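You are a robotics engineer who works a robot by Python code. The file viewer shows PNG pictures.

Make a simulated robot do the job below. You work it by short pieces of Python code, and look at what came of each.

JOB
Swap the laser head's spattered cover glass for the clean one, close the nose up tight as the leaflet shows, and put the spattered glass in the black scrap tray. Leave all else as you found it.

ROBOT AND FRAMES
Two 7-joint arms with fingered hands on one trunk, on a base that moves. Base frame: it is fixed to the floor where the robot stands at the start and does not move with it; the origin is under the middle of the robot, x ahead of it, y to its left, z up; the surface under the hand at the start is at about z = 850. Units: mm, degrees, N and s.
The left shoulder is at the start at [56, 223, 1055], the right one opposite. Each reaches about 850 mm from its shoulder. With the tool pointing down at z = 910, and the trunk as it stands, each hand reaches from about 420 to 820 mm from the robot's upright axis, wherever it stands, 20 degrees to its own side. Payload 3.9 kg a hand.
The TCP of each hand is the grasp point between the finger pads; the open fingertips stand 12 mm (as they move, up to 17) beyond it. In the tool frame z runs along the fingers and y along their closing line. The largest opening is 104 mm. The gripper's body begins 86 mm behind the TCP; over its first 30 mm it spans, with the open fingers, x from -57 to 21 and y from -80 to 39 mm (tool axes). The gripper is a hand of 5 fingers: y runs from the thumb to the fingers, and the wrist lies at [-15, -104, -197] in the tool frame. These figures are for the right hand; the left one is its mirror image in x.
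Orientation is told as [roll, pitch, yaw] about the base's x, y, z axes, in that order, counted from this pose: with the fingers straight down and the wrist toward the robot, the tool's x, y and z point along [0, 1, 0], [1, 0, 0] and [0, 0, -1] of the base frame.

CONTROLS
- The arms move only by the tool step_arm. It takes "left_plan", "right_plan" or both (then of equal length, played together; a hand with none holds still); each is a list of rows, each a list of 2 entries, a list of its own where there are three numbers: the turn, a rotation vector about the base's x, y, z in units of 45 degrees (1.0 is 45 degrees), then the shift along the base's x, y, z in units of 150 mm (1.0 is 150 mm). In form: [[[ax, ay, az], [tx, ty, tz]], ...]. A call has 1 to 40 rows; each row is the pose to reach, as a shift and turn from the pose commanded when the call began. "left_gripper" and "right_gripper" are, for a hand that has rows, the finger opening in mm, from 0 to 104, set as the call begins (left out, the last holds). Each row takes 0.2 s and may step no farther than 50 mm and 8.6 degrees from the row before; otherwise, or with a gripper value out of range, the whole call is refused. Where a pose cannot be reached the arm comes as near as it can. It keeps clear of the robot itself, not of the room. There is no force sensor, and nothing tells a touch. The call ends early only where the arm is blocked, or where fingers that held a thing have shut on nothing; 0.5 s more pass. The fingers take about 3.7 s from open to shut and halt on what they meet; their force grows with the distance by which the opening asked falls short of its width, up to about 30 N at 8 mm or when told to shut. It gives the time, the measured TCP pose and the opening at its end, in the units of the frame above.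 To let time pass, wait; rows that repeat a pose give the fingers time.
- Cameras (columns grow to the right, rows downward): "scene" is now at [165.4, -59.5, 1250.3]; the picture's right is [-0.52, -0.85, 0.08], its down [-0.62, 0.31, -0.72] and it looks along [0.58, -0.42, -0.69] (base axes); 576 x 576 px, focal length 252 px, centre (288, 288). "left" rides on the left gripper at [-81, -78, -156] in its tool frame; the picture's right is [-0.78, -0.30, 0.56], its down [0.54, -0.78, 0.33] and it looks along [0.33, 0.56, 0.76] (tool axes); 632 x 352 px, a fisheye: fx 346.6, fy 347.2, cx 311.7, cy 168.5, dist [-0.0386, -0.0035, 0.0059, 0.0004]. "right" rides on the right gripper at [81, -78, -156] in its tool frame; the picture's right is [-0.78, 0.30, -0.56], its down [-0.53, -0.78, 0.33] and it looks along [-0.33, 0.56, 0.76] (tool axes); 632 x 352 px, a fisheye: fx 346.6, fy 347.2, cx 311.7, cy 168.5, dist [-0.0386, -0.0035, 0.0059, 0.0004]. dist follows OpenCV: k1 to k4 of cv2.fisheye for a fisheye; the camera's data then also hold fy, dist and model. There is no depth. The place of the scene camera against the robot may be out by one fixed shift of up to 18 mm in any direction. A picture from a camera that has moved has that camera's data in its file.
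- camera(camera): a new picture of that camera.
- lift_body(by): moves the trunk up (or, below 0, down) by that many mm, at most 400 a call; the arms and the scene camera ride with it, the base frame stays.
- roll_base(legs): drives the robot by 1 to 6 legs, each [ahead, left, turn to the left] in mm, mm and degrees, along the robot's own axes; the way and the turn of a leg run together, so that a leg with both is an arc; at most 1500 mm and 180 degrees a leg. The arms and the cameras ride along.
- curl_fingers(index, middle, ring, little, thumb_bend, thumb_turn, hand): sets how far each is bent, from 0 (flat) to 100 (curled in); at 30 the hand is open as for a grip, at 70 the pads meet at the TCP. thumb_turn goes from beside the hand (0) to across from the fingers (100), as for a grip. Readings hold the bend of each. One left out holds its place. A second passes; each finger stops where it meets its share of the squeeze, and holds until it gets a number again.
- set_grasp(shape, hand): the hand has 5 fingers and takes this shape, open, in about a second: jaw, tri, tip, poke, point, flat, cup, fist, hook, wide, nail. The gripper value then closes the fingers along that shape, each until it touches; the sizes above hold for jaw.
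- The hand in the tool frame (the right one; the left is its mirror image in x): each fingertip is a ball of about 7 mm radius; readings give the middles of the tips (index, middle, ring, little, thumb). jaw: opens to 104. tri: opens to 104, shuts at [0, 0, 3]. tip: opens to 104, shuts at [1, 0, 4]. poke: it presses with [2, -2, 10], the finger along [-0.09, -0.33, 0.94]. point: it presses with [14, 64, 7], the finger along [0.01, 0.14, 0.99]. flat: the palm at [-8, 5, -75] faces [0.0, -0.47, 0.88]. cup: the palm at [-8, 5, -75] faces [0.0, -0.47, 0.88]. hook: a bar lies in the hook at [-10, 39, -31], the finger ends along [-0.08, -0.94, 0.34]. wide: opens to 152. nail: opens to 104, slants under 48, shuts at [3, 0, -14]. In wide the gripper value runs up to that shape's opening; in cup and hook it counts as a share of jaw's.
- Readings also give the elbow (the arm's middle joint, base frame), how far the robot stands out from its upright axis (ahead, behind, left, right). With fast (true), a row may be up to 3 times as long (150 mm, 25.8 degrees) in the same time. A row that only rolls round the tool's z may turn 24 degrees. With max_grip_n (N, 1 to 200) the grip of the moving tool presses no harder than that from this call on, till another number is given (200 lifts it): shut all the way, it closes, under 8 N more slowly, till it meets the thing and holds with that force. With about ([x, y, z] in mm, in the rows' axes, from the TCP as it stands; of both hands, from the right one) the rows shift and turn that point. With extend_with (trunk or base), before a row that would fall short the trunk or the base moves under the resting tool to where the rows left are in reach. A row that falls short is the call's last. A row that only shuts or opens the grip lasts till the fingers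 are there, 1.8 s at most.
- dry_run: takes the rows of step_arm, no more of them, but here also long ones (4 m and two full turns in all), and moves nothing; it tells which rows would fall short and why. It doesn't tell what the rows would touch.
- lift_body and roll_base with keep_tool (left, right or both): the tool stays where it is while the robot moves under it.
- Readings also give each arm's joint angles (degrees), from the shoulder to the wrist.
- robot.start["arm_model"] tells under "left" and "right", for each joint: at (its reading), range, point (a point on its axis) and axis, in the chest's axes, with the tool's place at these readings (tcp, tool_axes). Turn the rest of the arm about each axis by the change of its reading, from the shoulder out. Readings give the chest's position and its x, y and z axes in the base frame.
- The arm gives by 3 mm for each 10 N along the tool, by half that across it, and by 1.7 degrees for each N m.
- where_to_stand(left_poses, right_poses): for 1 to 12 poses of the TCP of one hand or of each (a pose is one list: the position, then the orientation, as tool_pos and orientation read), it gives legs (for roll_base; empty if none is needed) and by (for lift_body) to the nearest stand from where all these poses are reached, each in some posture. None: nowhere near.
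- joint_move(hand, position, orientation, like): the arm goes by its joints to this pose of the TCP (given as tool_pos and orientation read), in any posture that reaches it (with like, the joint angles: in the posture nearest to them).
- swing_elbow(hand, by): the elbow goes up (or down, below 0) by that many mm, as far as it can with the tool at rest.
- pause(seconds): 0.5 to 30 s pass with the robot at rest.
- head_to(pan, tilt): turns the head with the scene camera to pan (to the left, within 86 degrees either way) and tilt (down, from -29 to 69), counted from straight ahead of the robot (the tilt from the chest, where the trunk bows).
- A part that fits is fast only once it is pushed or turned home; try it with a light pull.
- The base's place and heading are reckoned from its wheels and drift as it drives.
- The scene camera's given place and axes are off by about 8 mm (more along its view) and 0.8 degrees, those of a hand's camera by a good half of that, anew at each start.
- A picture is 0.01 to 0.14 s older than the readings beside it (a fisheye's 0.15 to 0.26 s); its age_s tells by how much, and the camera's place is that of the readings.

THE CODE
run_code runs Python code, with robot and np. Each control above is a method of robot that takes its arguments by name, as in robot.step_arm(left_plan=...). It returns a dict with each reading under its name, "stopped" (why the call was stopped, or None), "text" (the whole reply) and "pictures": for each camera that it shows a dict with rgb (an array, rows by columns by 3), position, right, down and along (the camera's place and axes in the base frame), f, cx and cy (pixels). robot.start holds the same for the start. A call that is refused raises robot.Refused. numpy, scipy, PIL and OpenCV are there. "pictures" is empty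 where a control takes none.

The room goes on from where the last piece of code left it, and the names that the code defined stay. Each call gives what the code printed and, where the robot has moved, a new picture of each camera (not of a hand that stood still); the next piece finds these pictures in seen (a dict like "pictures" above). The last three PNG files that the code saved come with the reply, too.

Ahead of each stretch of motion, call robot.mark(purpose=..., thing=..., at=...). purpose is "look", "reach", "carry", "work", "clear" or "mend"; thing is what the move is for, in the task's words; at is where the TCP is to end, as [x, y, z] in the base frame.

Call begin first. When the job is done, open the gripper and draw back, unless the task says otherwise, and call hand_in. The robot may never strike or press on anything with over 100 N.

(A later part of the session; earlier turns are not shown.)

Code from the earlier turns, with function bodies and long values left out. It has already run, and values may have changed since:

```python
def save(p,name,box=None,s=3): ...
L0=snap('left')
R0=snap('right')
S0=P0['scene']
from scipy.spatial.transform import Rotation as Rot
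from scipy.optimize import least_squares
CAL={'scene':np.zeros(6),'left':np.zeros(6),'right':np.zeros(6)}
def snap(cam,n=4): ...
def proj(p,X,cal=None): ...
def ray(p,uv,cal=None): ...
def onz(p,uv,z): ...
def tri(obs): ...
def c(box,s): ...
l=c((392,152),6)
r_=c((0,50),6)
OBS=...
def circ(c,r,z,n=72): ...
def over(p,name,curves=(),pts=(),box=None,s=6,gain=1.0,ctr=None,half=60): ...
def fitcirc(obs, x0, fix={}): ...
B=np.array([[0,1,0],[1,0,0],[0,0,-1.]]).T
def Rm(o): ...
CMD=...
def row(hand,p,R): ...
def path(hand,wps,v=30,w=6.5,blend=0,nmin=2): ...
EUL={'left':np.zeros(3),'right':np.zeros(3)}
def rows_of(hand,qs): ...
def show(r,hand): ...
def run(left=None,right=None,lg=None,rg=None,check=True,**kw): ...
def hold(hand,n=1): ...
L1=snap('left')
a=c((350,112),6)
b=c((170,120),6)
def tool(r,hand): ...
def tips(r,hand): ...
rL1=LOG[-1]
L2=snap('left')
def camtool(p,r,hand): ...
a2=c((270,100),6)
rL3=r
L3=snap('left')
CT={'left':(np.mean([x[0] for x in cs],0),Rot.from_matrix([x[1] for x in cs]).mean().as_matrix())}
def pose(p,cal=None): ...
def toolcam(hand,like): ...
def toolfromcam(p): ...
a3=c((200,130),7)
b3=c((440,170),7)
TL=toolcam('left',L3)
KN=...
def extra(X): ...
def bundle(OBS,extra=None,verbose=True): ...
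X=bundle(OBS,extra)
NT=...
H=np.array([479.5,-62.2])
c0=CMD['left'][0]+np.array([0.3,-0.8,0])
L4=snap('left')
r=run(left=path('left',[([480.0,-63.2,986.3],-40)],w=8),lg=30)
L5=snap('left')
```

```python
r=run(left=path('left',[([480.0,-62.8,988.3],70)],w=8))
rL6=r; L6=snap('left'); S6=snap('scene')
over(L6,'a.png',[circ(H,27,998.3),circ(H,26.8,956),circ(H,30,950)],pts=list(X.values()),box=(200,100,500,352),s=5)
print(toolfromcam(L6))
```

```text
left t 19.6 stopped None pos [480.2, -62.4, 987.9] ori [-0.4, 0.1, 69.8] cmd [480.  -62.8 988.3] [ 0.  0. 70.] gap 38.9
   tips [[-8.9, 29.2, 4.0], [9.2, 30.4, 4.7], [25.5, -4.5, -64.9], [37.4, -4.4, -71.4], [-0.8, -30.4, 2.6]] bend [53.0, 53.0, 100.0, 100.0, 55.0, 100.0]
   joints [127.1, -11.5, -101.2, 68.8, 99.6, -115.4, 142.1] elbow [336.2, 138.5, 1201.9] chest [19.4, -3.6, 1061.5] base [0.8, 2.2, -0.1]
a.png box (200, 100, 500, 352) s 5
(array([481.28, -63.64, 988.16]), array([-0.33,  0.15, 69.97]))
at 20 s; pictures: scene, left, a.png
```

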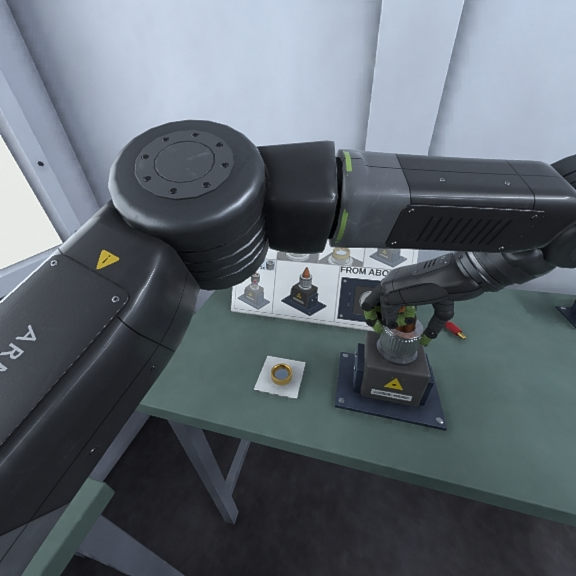

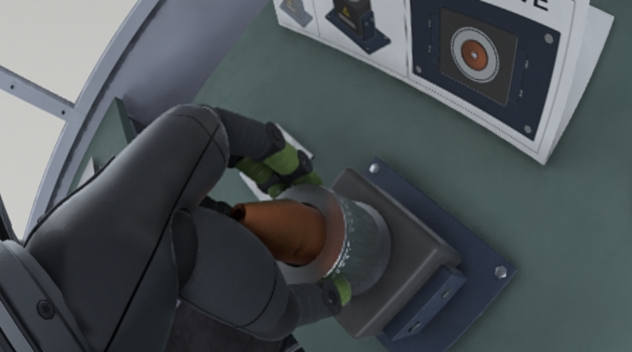

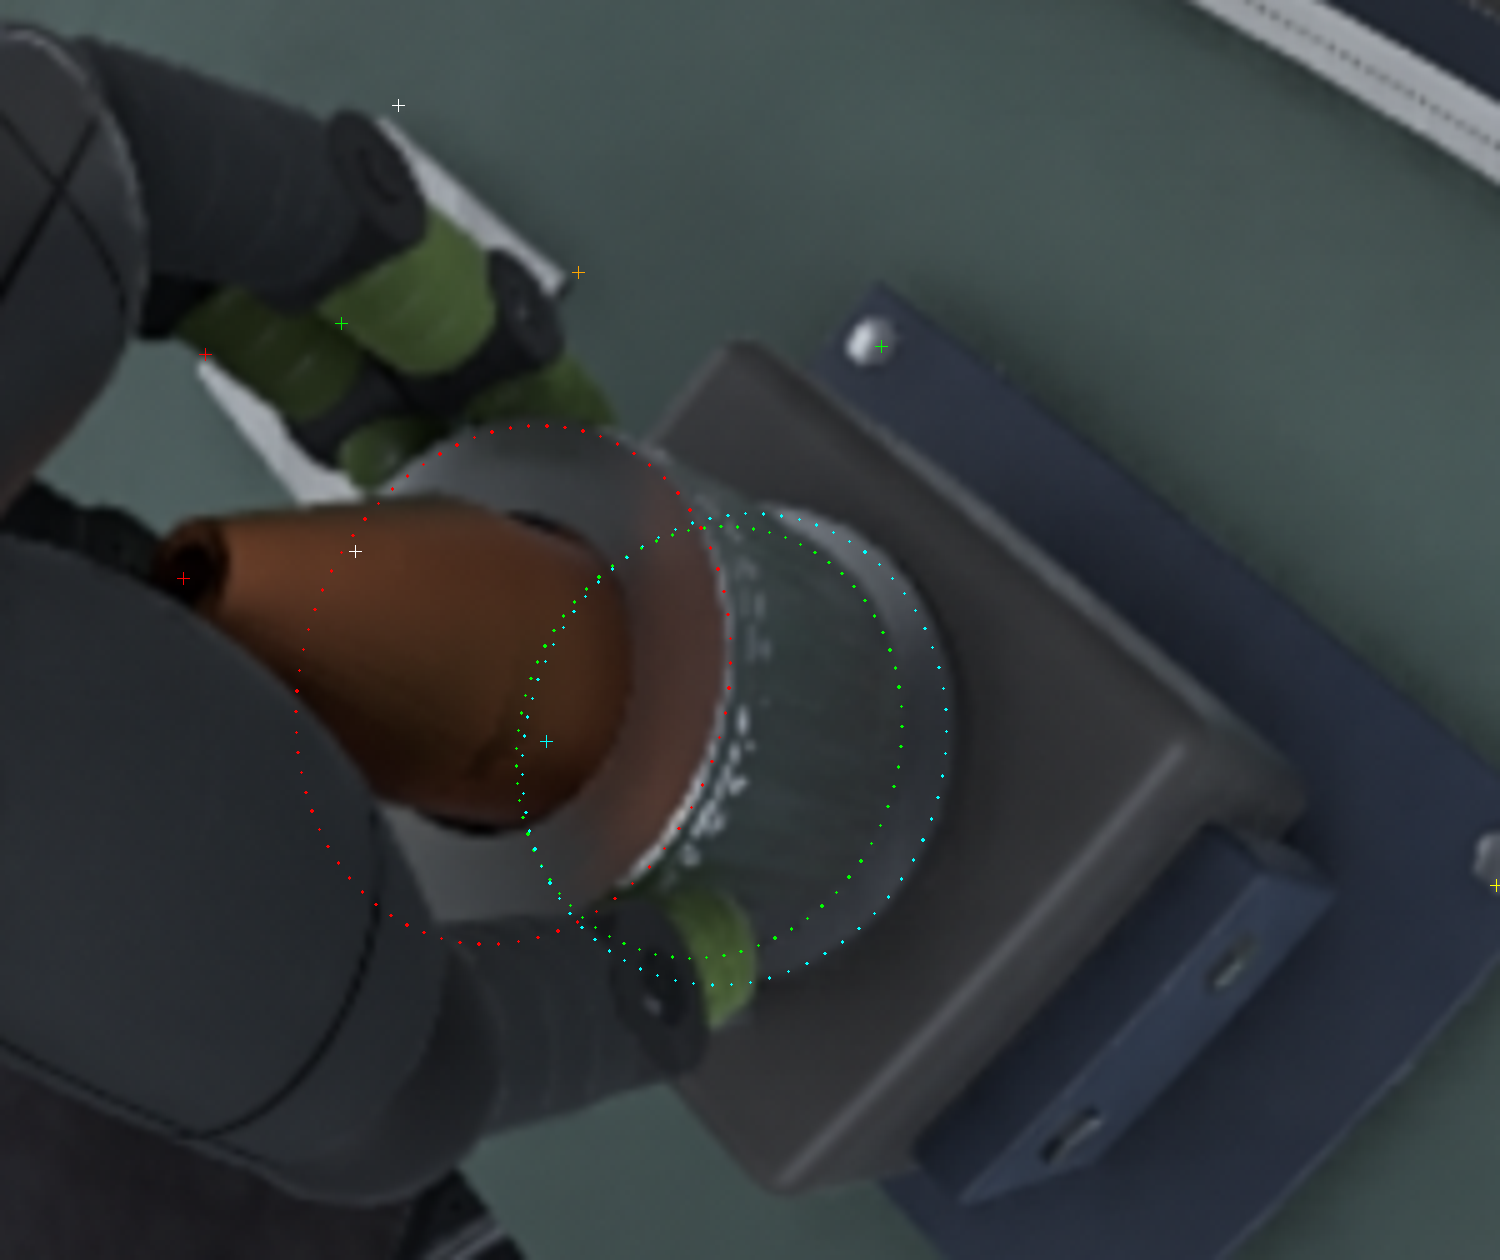

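```python
r=run(left=hold('left',4)+path('left',[(CMD['left'][0],-145)],w=12),lg=70)
rL7=r; L7=snap('left'); S7=snap('scene')
over(L7,'a.png',[circ(H,27,998.3),circ(H,26.8,956),circ(H,30,950)],pts=list(X.values()),box=(200,130,500,352),s=5)
save(L6,'b.png',(340,0,600,300),5)
```

```text
left hand would fall short: row 21, 22, 23, 24 (row 21: the arm would meet the robot's body; short by 0.0 mm and 151.0 degrees; another posture of the arm reaches the last pose; with extend_with the robot looks for a place from which the rows are in reach)
left fingertips at the last pose, as now bent (base frame): [[451.0, -71.0, 985.0], [460.0, -86.0, 985.0], [497.0, -80.0, 1054.0], [505.0, -89.0, 1060.0], [505.0, -43.0, 986.0]]
Traceback (most recent call last):
  File "code21", line 2, in <module>
    r=run(left=hold('left',4)+path('left',[(CMD['left'][0],-145)],w=12),lg=70)
  File "code8", line 31, in run
    if 'fall short' in d['text']: print(d['text']); raise RuntimeError('dry run')
                                                    ^^^^^^^^^^^^^^^^^^^^^^^^^^^^^
RuntimeError: dry run
at 20 s; pictures: scene
```

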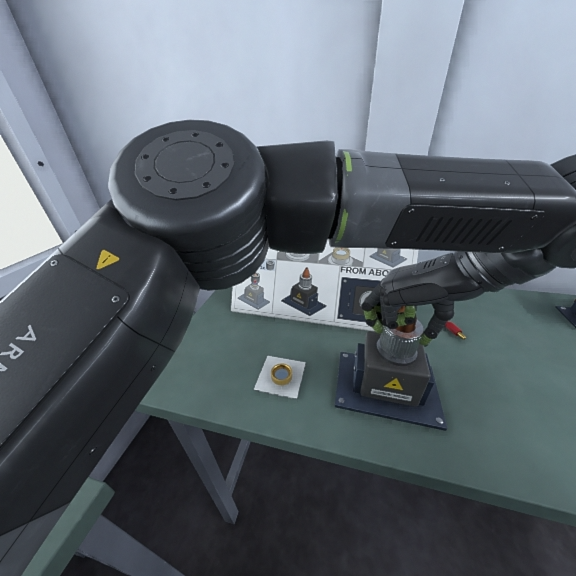

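```python
def rows_of(hand,qs):
    out=[];prev=np.zeros(3)
    for q in qs:
        rv,t=row(hand,q[:3],Rm(q[3:])); rv=np.array(rv); n=np.linalg.norm(rv)
        if n>1e-9:
            alt=rv*(n-8)/n
            if np.linalg.norm(alt-prev)<np.linalg.norm(rv-prev): rv=alt
        prev=rv; out.append([np.round(rv,6).tolist(),np.round(t,6).tolist()])
    return out
r=run(left=hold('left',1)+path('left',[(CMD['left'][0],-145)],w=12),lg=70)
rL7=r; L7=snap('left'); S7=snap('scene')
over(L7,'a.png',[circ(H,27,998.3),circ(H,26.8,956),circ(H,30,950)],pts=list(X.values()),box=(200,130,500,352),s=5)
save(L6,'b.png',(340,0,600,300),5)
```

```text
left t 25.5 stopped None pos [479.2, -60.8, 990.0] ori [-0.1, -0.3, -144.9] cmd [480.  -62.8 988.3] [   0.    0. -145.] gap 68.6
   tips [[-8.8, 41.6, 3.9], [8.9, 42.3, 4.0], [25.0, -6.8, -54.7], [36.3, -9.7, -61.2], [-0.5, -43.3, 3.6]] bend [43.0, 43.0, 95.0, 96.0, 44.0, 99.0]
   joints [105.5, 0.4, -72.3, 52.8, 123.1, -105.5, -80.9] elbow [381.1, 204.5, 1098.3] chest [19.3, -1.7, 1061.4] base [0.8, 2.2, -0.1]
a.png box (200, 130, 500, 352) s 5
at 26 s; pictures: scene, left, a.png, b.png
```

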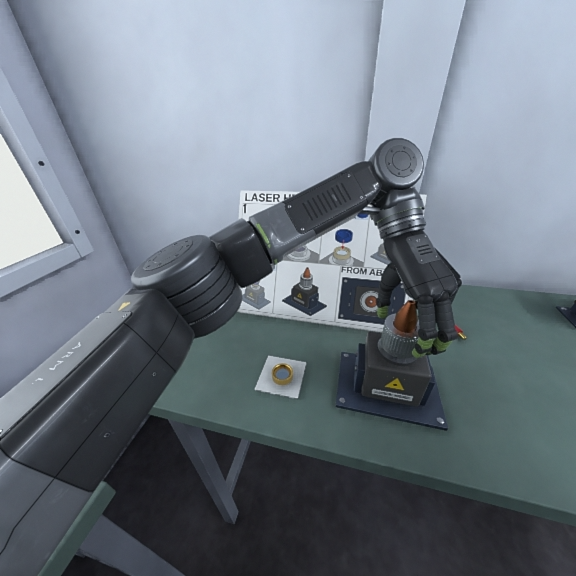

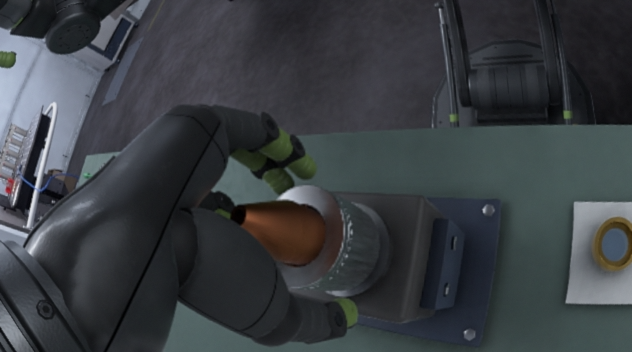

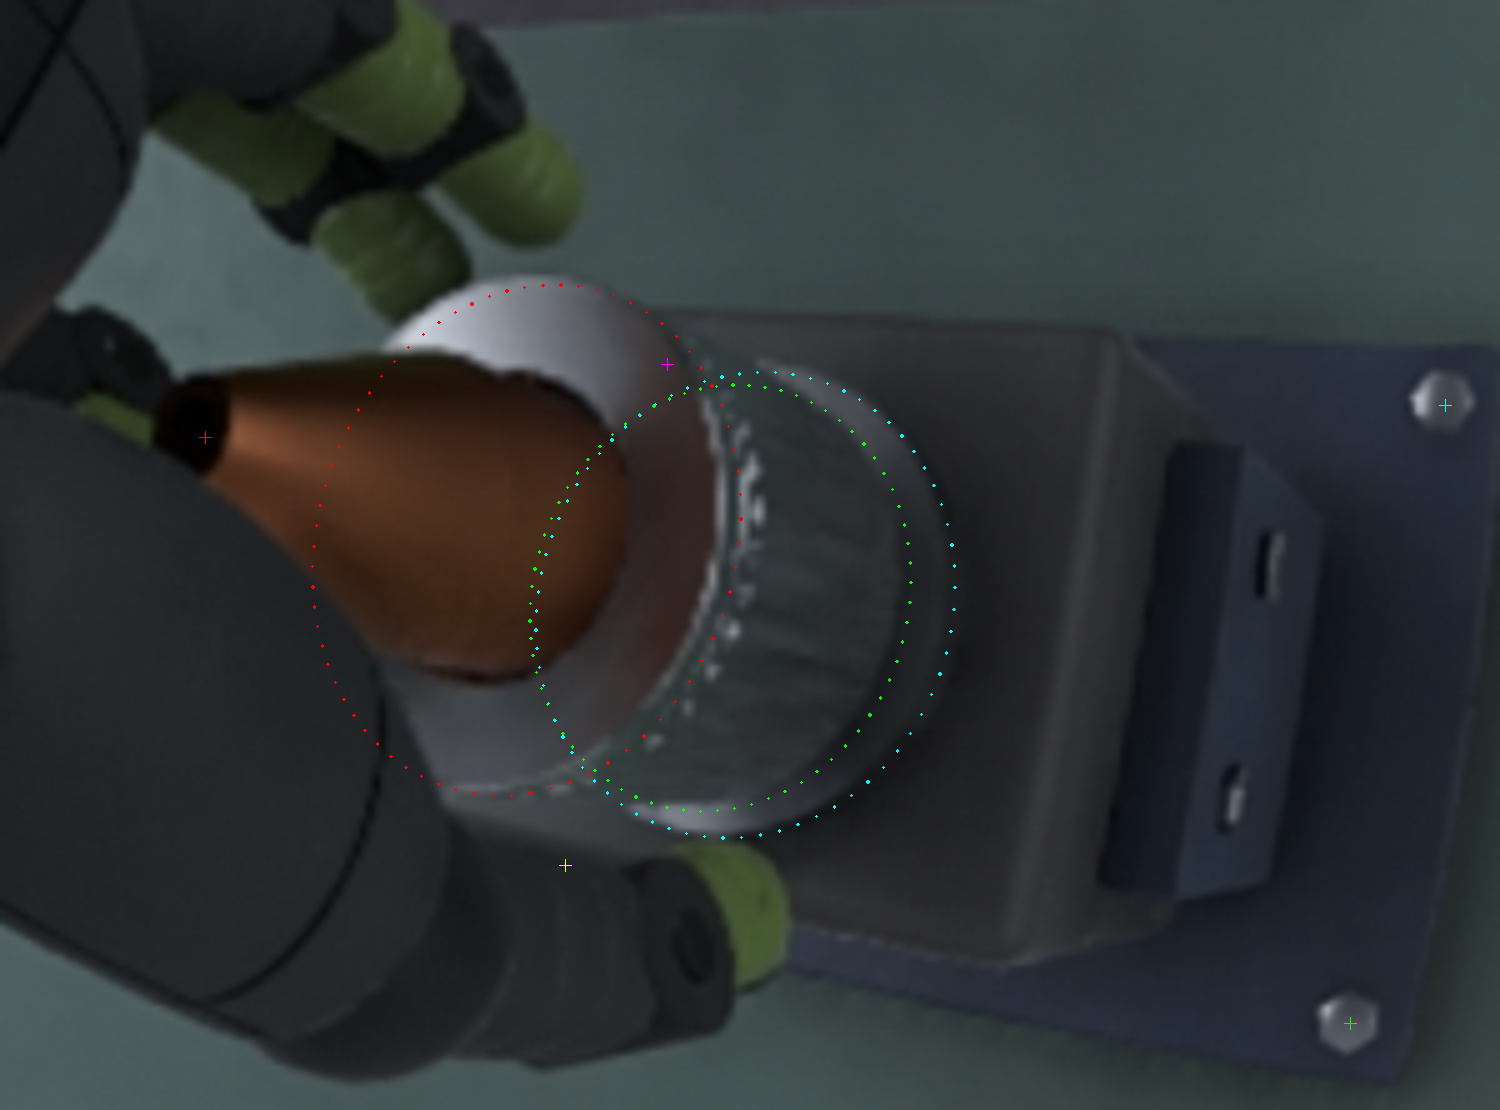

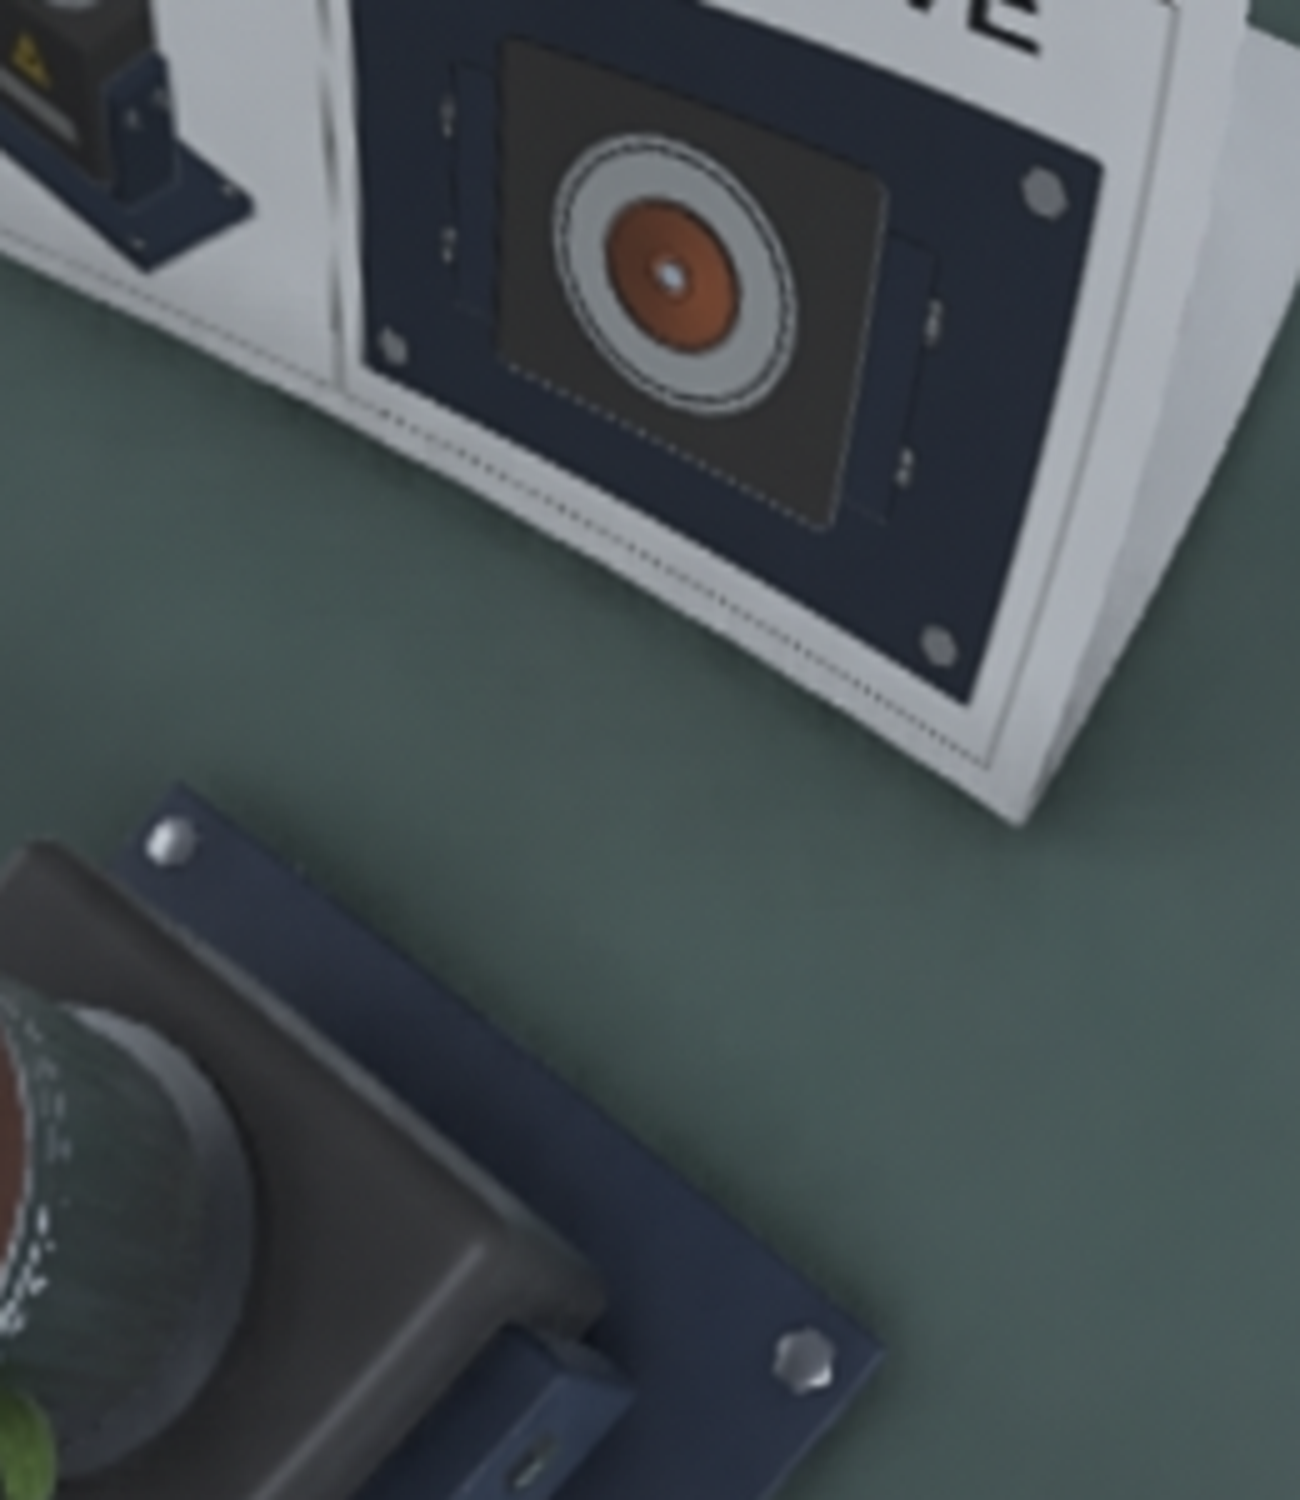

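```python
a6=c((200,100),5); b6=c((340,0),5); a7=c((200,130),5)
for k,uv in {'tip':a6(191,570),'scrFL':b6(171,840),'scrFR':b6(803,1360),'lfNL':b6(393,346),'lfNR':b6(938,646),'lfFR':b6(1044,192),'lfc':b6(670,274)}.items(): OBS[k].append((L6,uv))
for k,uv in {'tip':a7(192,426),'scrNL':a7(1442,401),'scrFL':a7(1347,1022)}.items(): OBS[k].append((L7,uv))
X=bundle(OBS,extra)
print(np.mean([X[k] for k in ['scrFL','scrFR','scrNL','scrNR']],0))
fx={0:X['tip'][0],1:X['tip'][1]}
print('hole L3',fitcirc([(L3,[a3(740,520),a3(886,700),a3(670,962),a3(830,885),a3(850,580)])],[478,-62,1000,17],fx))
print('hole L7',fitcirc([(L7,[a7(520,371),a7(629,500),a7(480,686),a7(595,625),a7(605,418)])],[478,-62,1000,17],fx))
print('top L3',fitcirc([NT[-1]],[478,-62,1000,27],fx))
print('top L7',fitcirc([(L7,[a7(535,274),a7(400,330),a7(665,328),a7(723,510),a7(675,665),a7(490,790)])],[478,-62,1000,27],fx))
print(toolfromcam(L7),toolfromcam(L6))
```

```text
{'scene': array([-4.68, 17.88, -9.95,  0.16,  0.65, -0.23]), 'left': array([-0.3 , -1.51,  7.65,  0.13,  0.09,  0.37]), 'right': array([ 0.68,  0.95, -3.71,  0.14,  0.01, -0.31])} 53.05184428919162 [1.88 1.83 1.73 0.22 0.25 0.2  0.58 0.5  0.93 0.13 0.12 0.17 1.95 1.69 1.65 0.21 0.22 0.26]
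tip [ 479.99  -61.49 1043.25] [0.38 0.44 0.97] [0.4, 0.1, 0.1, 0.2, 0.2, 0.3, 0.1, 0.3, 0.2]
scrFL [529.25  13.08 861.7 ] [0.55 0.48 1.53] [0.1, 0.2, 0.2, 0.4, 0.1, 0.2, 0.5, 0.1]
scrNL [429.51  13.07 861.62] [0.54 0.5  1.53] [0.1, 0.4, 0.4, 0.2, 0.1, 0.2, 0.1]
scrFR [ 529.75 -137.36  861.68] [0.69 0.73 1.54] [0.1, 0.4, 0.3, 0.4]
scrNR [ 429.6  -137.53  861.59] [0.69 0.76 1.53] [0.2, 0.3, 0.1, 0.2]
wFR [499.87  88.1  854.  ] [0.66 0.63 1.64] [0.2, 0.5, 0.2, 0.2, 0.3, 0.2]
wFL [499.79 168.5  853.96] [0.9  0.93 1.65] [0.3, 0.0, 0.2, 0.2]
lfNL [630.33  30.45 878.37] [0.93 0.78 1.72] [0.8, 0.2, 0.0, 0.4]
lfNR [630.75 -90.45 878.91] [0.93 0.77 1.76] [0.2, 0.2, 0.2, 0.2]
lfFR [670.67 -90.25 949.05] [1.05 0.83 1.44] [0.1, 0.2, 0.1, 0.3, 0.2]
lfFL [671.63  30.68 947.59] [1.29 0.84 1.74] [0.0, 0.1, 0.1]
lfc [650.6  -29.86 913.73] [0.92 0.74 1.52] [0.3, 0.1, 0.2, 0.1, 0.1]
plug [ 630.88 -228.98  861.22] [1.41 1.31 2.08] [0.3, 0.3, 0.4]
wNR [419.67  87.97 853.99] [0.7  0.67 1.63] [0.3, 0.5, 0.4, 0.3, 0.1]
wNL [419.38 168.28 853.89] [0.94 0.98 1.64] [0.3, 0.2, 0.4]
glassc [455.11 125.03 864.65] [0.75 0.86 2.35] [0.1, 0.2, 0.1]
[(0.1, -1.3), (1.8, -1.3), (-0.6, 0.9), (0.3, -0.2), (0.1, 1.0)]
left [-0.08 -0.13  0.67 -0.15 -0.03  0.02]
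right [ 0.03  0.04 -0.04  0.01  0.   -0.03]
scene [-0.66 -1.48  4.81  0.29 -0.12  0.13]
scene [ 0.    0.09 -0.13 -0.    0.02 -0.01]
left [-0.06  0.06  0.01 -0.08 -0.09 -0.03]
left [-0.24 -0.99  0.49  0.04 -0.11  0.01]
left [-0.1   0.35 -1.09 -0.05  0.06 -0.15]
left [-0.73  0.4  -0.58  0.18  0.09  1.02]
left [ 0.73  0.73  0.39 -0.01  0.01 -0.08]
[479.53 -62.19 861.65]
hole L3 (array([479.99, -61.49, 999.42,  16.27]), array([-0. , -0.2, -0.1,  0.1,  0.2]))
hole L7 (array([ 479.99,  -61.49, 1000.61,   16.39]), array([ 0. , -0.2, -0. ,  0.2,  0. ]))
top L3 (array([479.99, -61.49, 999.67,  26.52]), array([-0. , -0.2,  0.1, -0.1, -0.2,  0.4]))
top L7 (array([ 479.99,  -61.49, 1001.03,   26.79]), array([-0. , -0.1,  0.2, -0.1, -0.2,  0.2]))
(array([479.21, -59.26, 990.17]), array([  -0.12,   -0.42, -144.93])) (array([480.83, -63.26, 989.16]), array([ 0.1 ,  0.4 , 69.06]))
at 26 s; pictures: none, as the robot has not moved
```

```python
H=np.array([479.8,-61.8])
r=run(left=[np.r_[480.4,-64.2,986.0,0,0,-145]]*3,lg=35)
rL8=r; L8=snap('left')
r=run(left=path('left',[([480.2,-62.9,988.5],-20),([480.2,-62.8,991.5],0)],w=8))
rL9=r; L9=snap('left')
save(L8,'a.png',(200,130,420,352),5);save(L9,'b.png',(200,130,420,352),5)
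```

```text
left t 26.6 stopped None pos [480.2, -62.4, 987.3] ori [0.0, 0.1, -144.9] cmd [480.4 -64.2 986. ] [   0.    0. -145.] gap 43.7
   tips [[-9.6, 30.4, 3.7], [8.6, 29.4, 2.6], [24.8, -6.9, -58.5], [36.1, -8.5, -64.9], [0.0, -31.3, 3.7]] bend [52.0, 53.0, 97.0, 98.0, 56.0, 100.0]
   joints [105.4, 0.2, -72.5, 53.1, 122.7, -105.2, -80.8] elbow [381.9, 201.9, 1096.2] chest [19.6, -1.6, 1061.4] base [0.8, 2.2, -0.1]
left t 31.3 stopped None pos [480.0, -63.8, 989.3] ori [0.0, 0.4, 0.0] cmd [480.2 -62.8 991.5] [0. 0. 0.] gap 41.3
   tips [[-9.6, 30.4, 3.7], [7.5, 30.5, 4.8], [24.9, -4.7, -66.3], [36.8, -6.3, -70.4], [-0.9, -31.7, 3.6]] bend [52.0, 53.0, 100.0, 100.0, 55.0, 100.0]
   joints [129.5, 9.2, -97.8, 100.0, 82.0, -82.4, 92.0] elbow [335.8, 256.2, 1218.5] chest [19.7, -3.0, 1059.6] base [0.8, 2.2, -0.1]
at 31 s; pictures: scene, left, a.png, b.png
```

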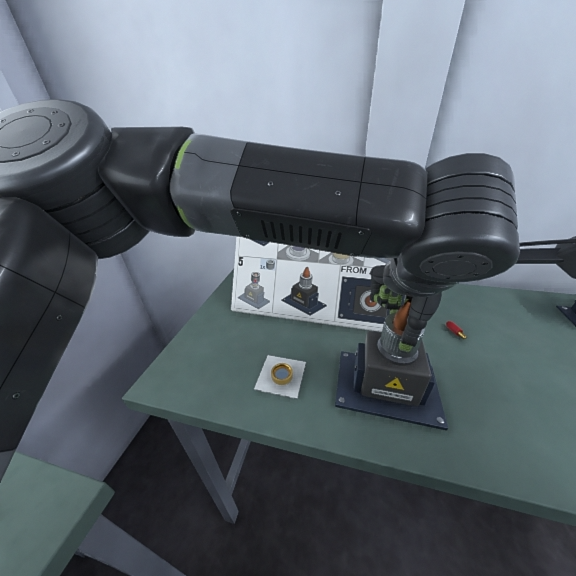

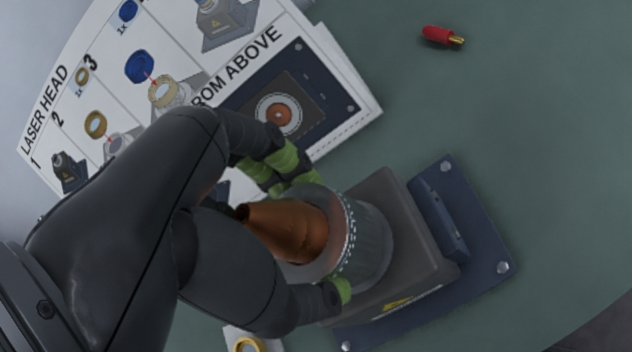

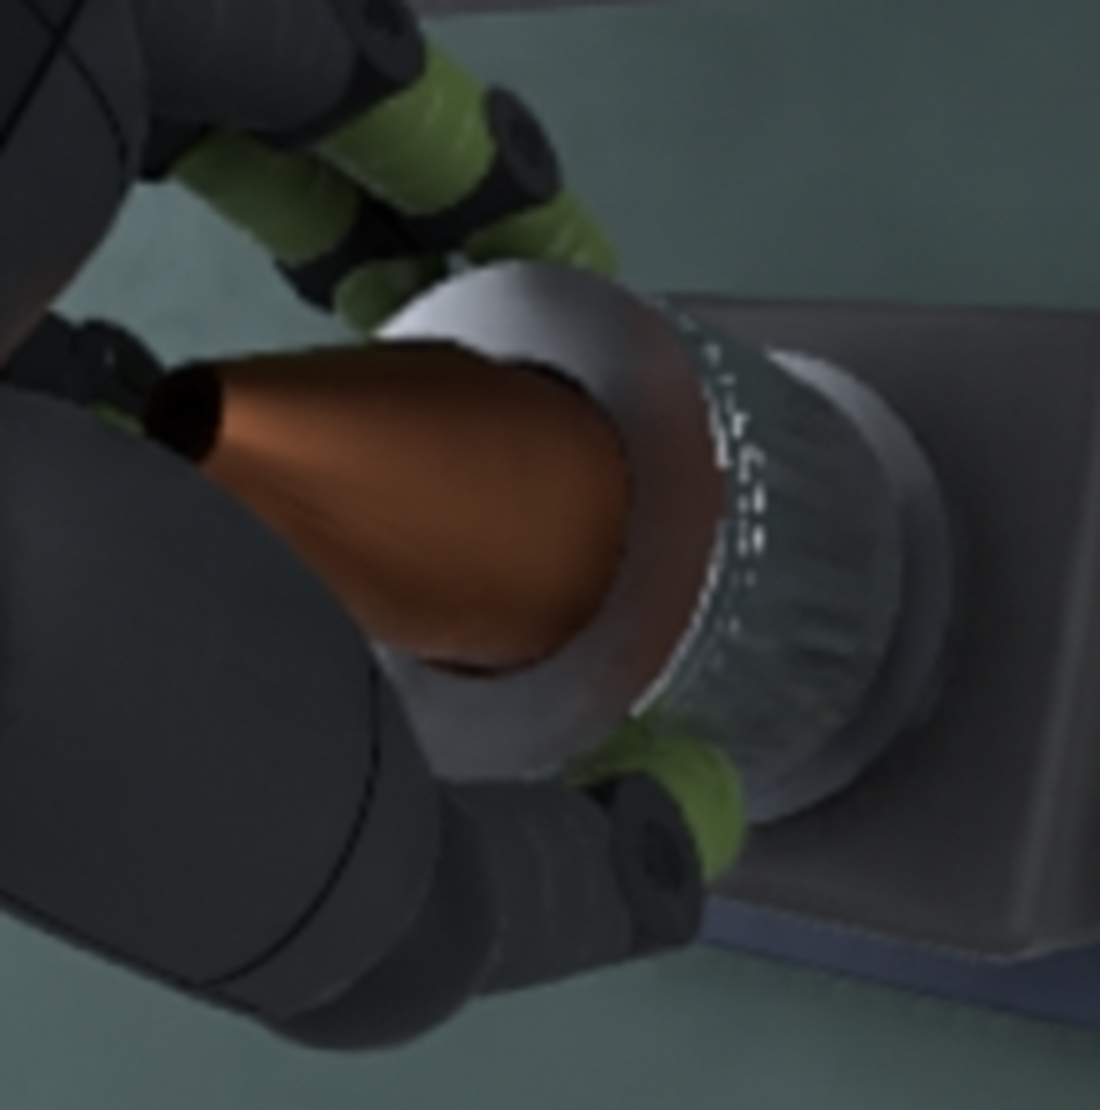

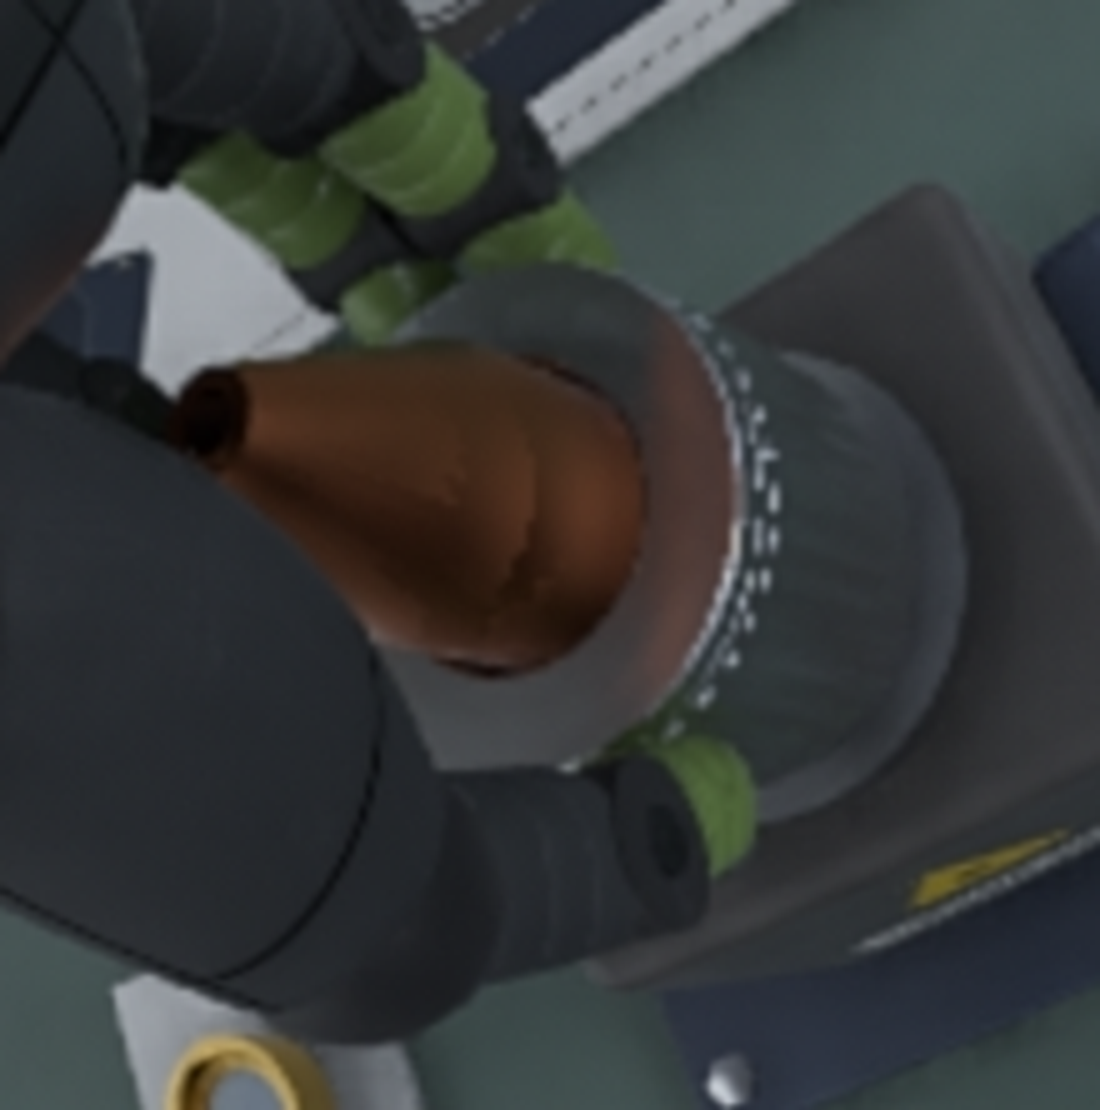

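```python
r=run(left=path('left',[([480.0,-62.2,991.5],65)],w=8))
rL10=r; L10=snap('left')
save(L10,'b.png',(200,130,420,352),5)
```

```text
left t 33.8 stopped None pos [480.3, -63.9, 989.6] ori [0.0, 0.4, 65.0] cmd [480.  -62.2 991.5] [ 0.  0. 65.] gap 40.7
   tips [[-9.6, 30.4, 3.7], [9.2, 28.2, 4.3], [24.9, -4.7, -66.3], [36.8, -6.3, -70.4], [0.0, -32.3, 3.3]] bend [53.0, 53.0, 100.0, 100.0, 55.0, 100.0]
   joints [127.0, -10.0, -99.4, 71.6, 97.1, -114.8, 138.9] elbow [341.0, 148.9, 1199.0] chest [20.4, -2.3, 1060.6] base [0.8, 2.2, -0.1]
at 34 s; pictures: scene, left, b.png
```

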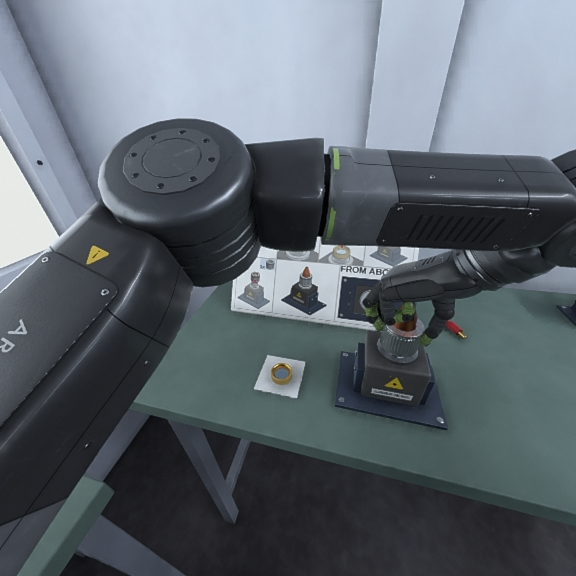

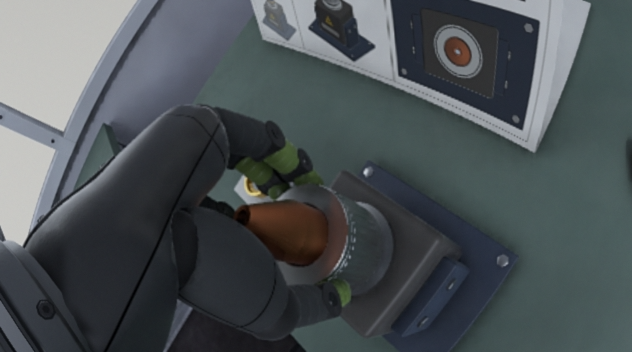

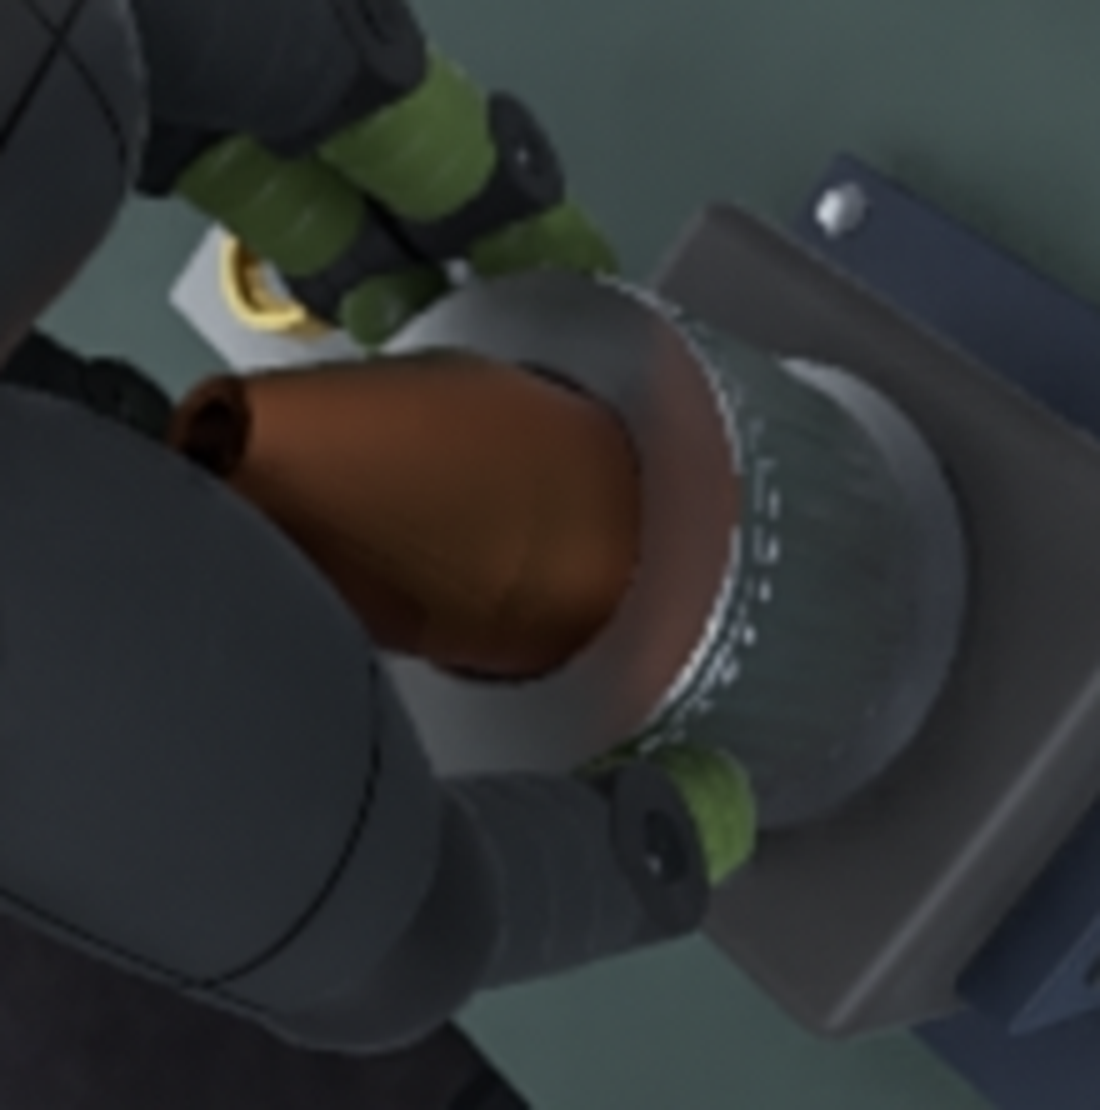

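```python
r=run(left=[np.r_[480.0,-62.4,993,0,0,65],np.r_[480.0,-62.4,994.5,0,0,65]])
rL11=r; L11=snap('left')
save(L11,'b.png',(200,130,420,352),5)
```

```text
left t 34.6 stopped None pos [479.9, -61.9, 990.4] ori [0.1, 0.4, 65.0] cmd [480.  -62.4 994.5] [ 0.  0. 65.] gap 40.7
   tips [[-9.0, 29.2, 3.9], [9.2, 28.2, 4.3], [24.9, -4.7, -66.3], [36.8, -6.3, -70.4], [0.0, -32.3, 3.3]] bend [53.0, 53.0, 100.0, 100.0, 55.0, 100.0]
   joints [127.1, -10.1, -99.4, 71.3, 97.2, -114.9, 138.6] elbow [340.3, 149.1, 1197.5] chest [20.6, -2.4, 1060.5] base [0.8, 2.2, -0.1]
at 35 s; pictures: scene, b.png
```

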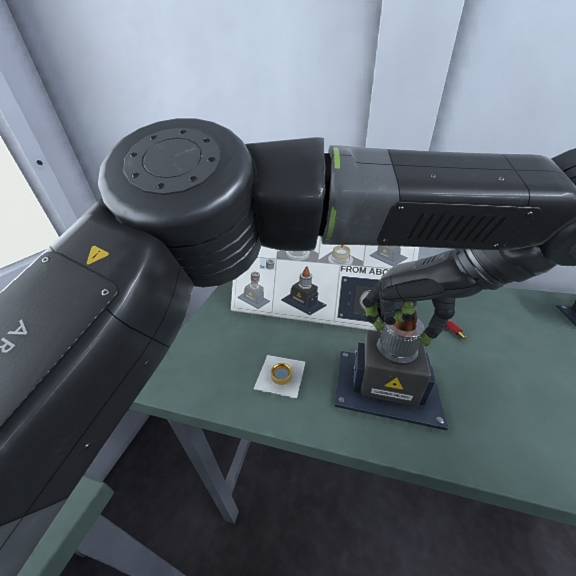

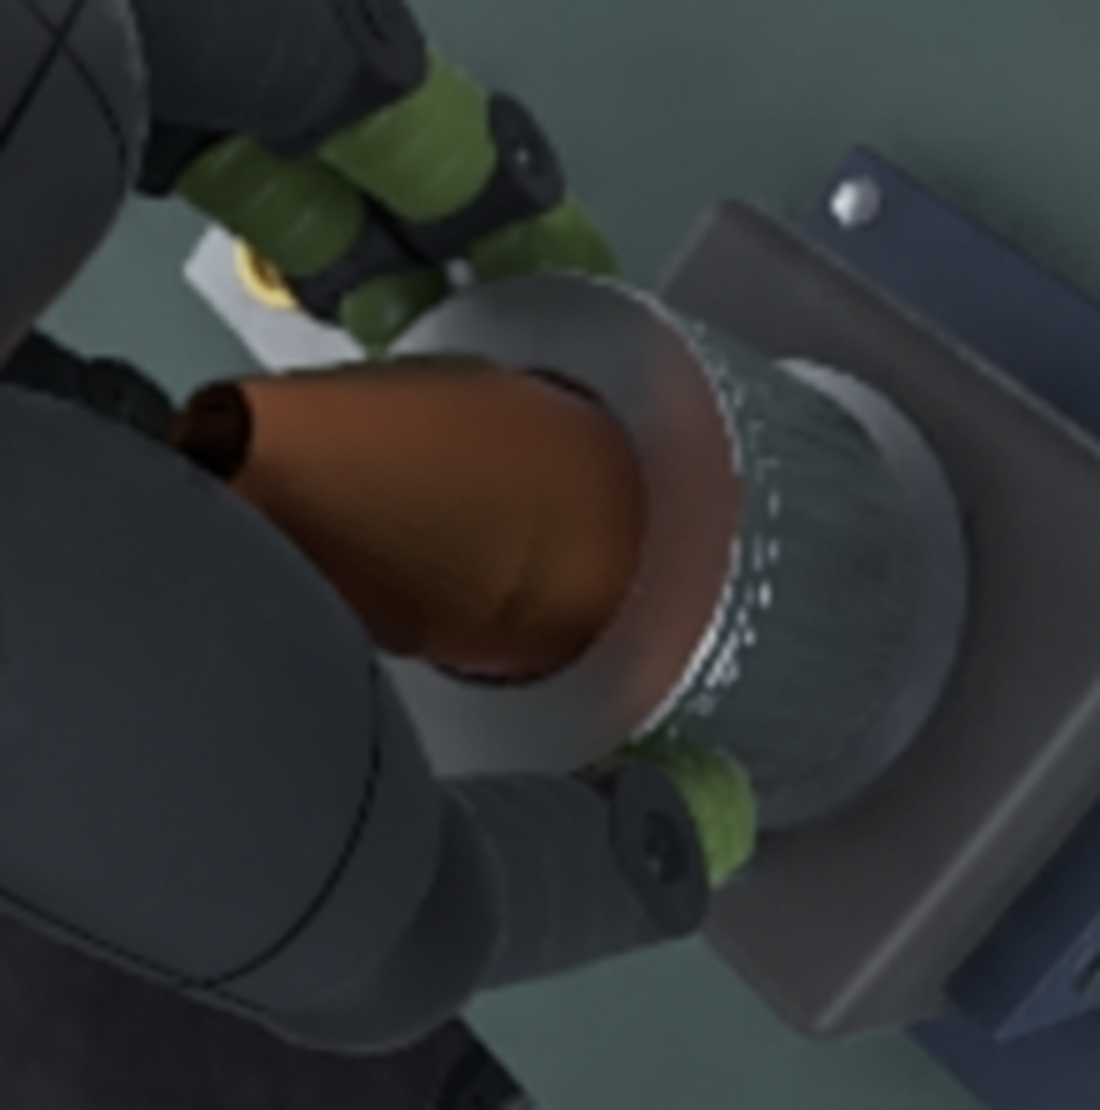

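```python
c0=np.array([480.2,-63.0,988.5])
CM=CMD['left']; CMD['left']=(c0,CM[1]); q=path('left',[(c0,-145)],w=12); CMD['left']=CM
r=run(left=[np.r_[c0,0,0,65]]*2+q,lg=70)
r=run(left=[np.r_[480.4,-64.2,987.0,0,0,-145]]*3,lg=35)
rL12=r; L12=snap('left')
r=run(left=path('left',[([480.3,-63.4,989.5],-90),([480.2,-62.8,992.0],-25)],w=8))
rL13=r; L13=snap('left')
save(L12,'a.png',(200,130,420,352),5);save(L13,'b.png',(200,130,420,352),5)
```

```text
left t 39.5 stopped None pos [479.7, -62.3, 988.7] ori [0.1, -0.2, -145.1] cmd [480.2 -63.  988.5] [   0.    0. -145.] gap 69.5
   tips [[-9.1, 41.5, 2.7], [9.2, 42.0, 3.4], [24.6, -6.5, -54.6], [36.1, -7.9, -62.4], [-0.1, -43.0, 3.6]] bend [43.0, 43.0, 95.0, 96.0, 44.0, 99.0]
   joints [105.5, 0.4, -72.6, 53.0, 123.3, -105.2, -81.0] elbow [380.9, 209.2, 1097.2] chest [18.4, -1.3, 1061.4] base [0.8, 2.2, -0.1]
left t 40.5 stopped None pos [479.8, -62.4, 988.2] ori [0.0, -0.1, -145.0] cmd [480.4 -64.2 987. ] [   0.    0. -145.] gap 44.6
   tips [[-8.7, 29.6, 4.7], [9.6, 30.3, 2.9], [25.0, -7.2, -58.1], [35.6, -7.5, -64.7], [-1.1, -30.5, 2.9]] bend [52.0, 53.0, 97.0, 98.0, 54.0, 100.0]
   joints [105.5, 0.1, -72.7, 52.7, 123.0, -105.1, -81.0] elbow [382.8, 202.7, 1098.5] chest [20.3, -1.1, 1061.9] base [0.8, 2.2, -0.1]
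left t 44.4 stopped None pos [479.9, -60.5, 989.3] ori [-0.2, 0.1, -25.2] cmd [480.2 -62.8 992. ] [  0.   0. -25.] gap 41.1
   tips [[-8.7, 29.6, 4.7], [8.9, 30.1, 2.9], [25.6, -4.9, -65.4], [36.9, -5.8, -70.0], [-1.7, -31.2, 3.0]] bend [52.0, 53.0, 100.0, 100.0, 55.0, 100.0]
   joints [124.7, 16.9, -93.8, 103.1, 81.1, -70.7, 66.3] elbow [345.9, 300.1, 1190.1] chest [19.7, -2.9, 1059.9] base [0.8, 2.2, -0.1]
at 44 s; pictures: scene, left, a.png, b.png
```

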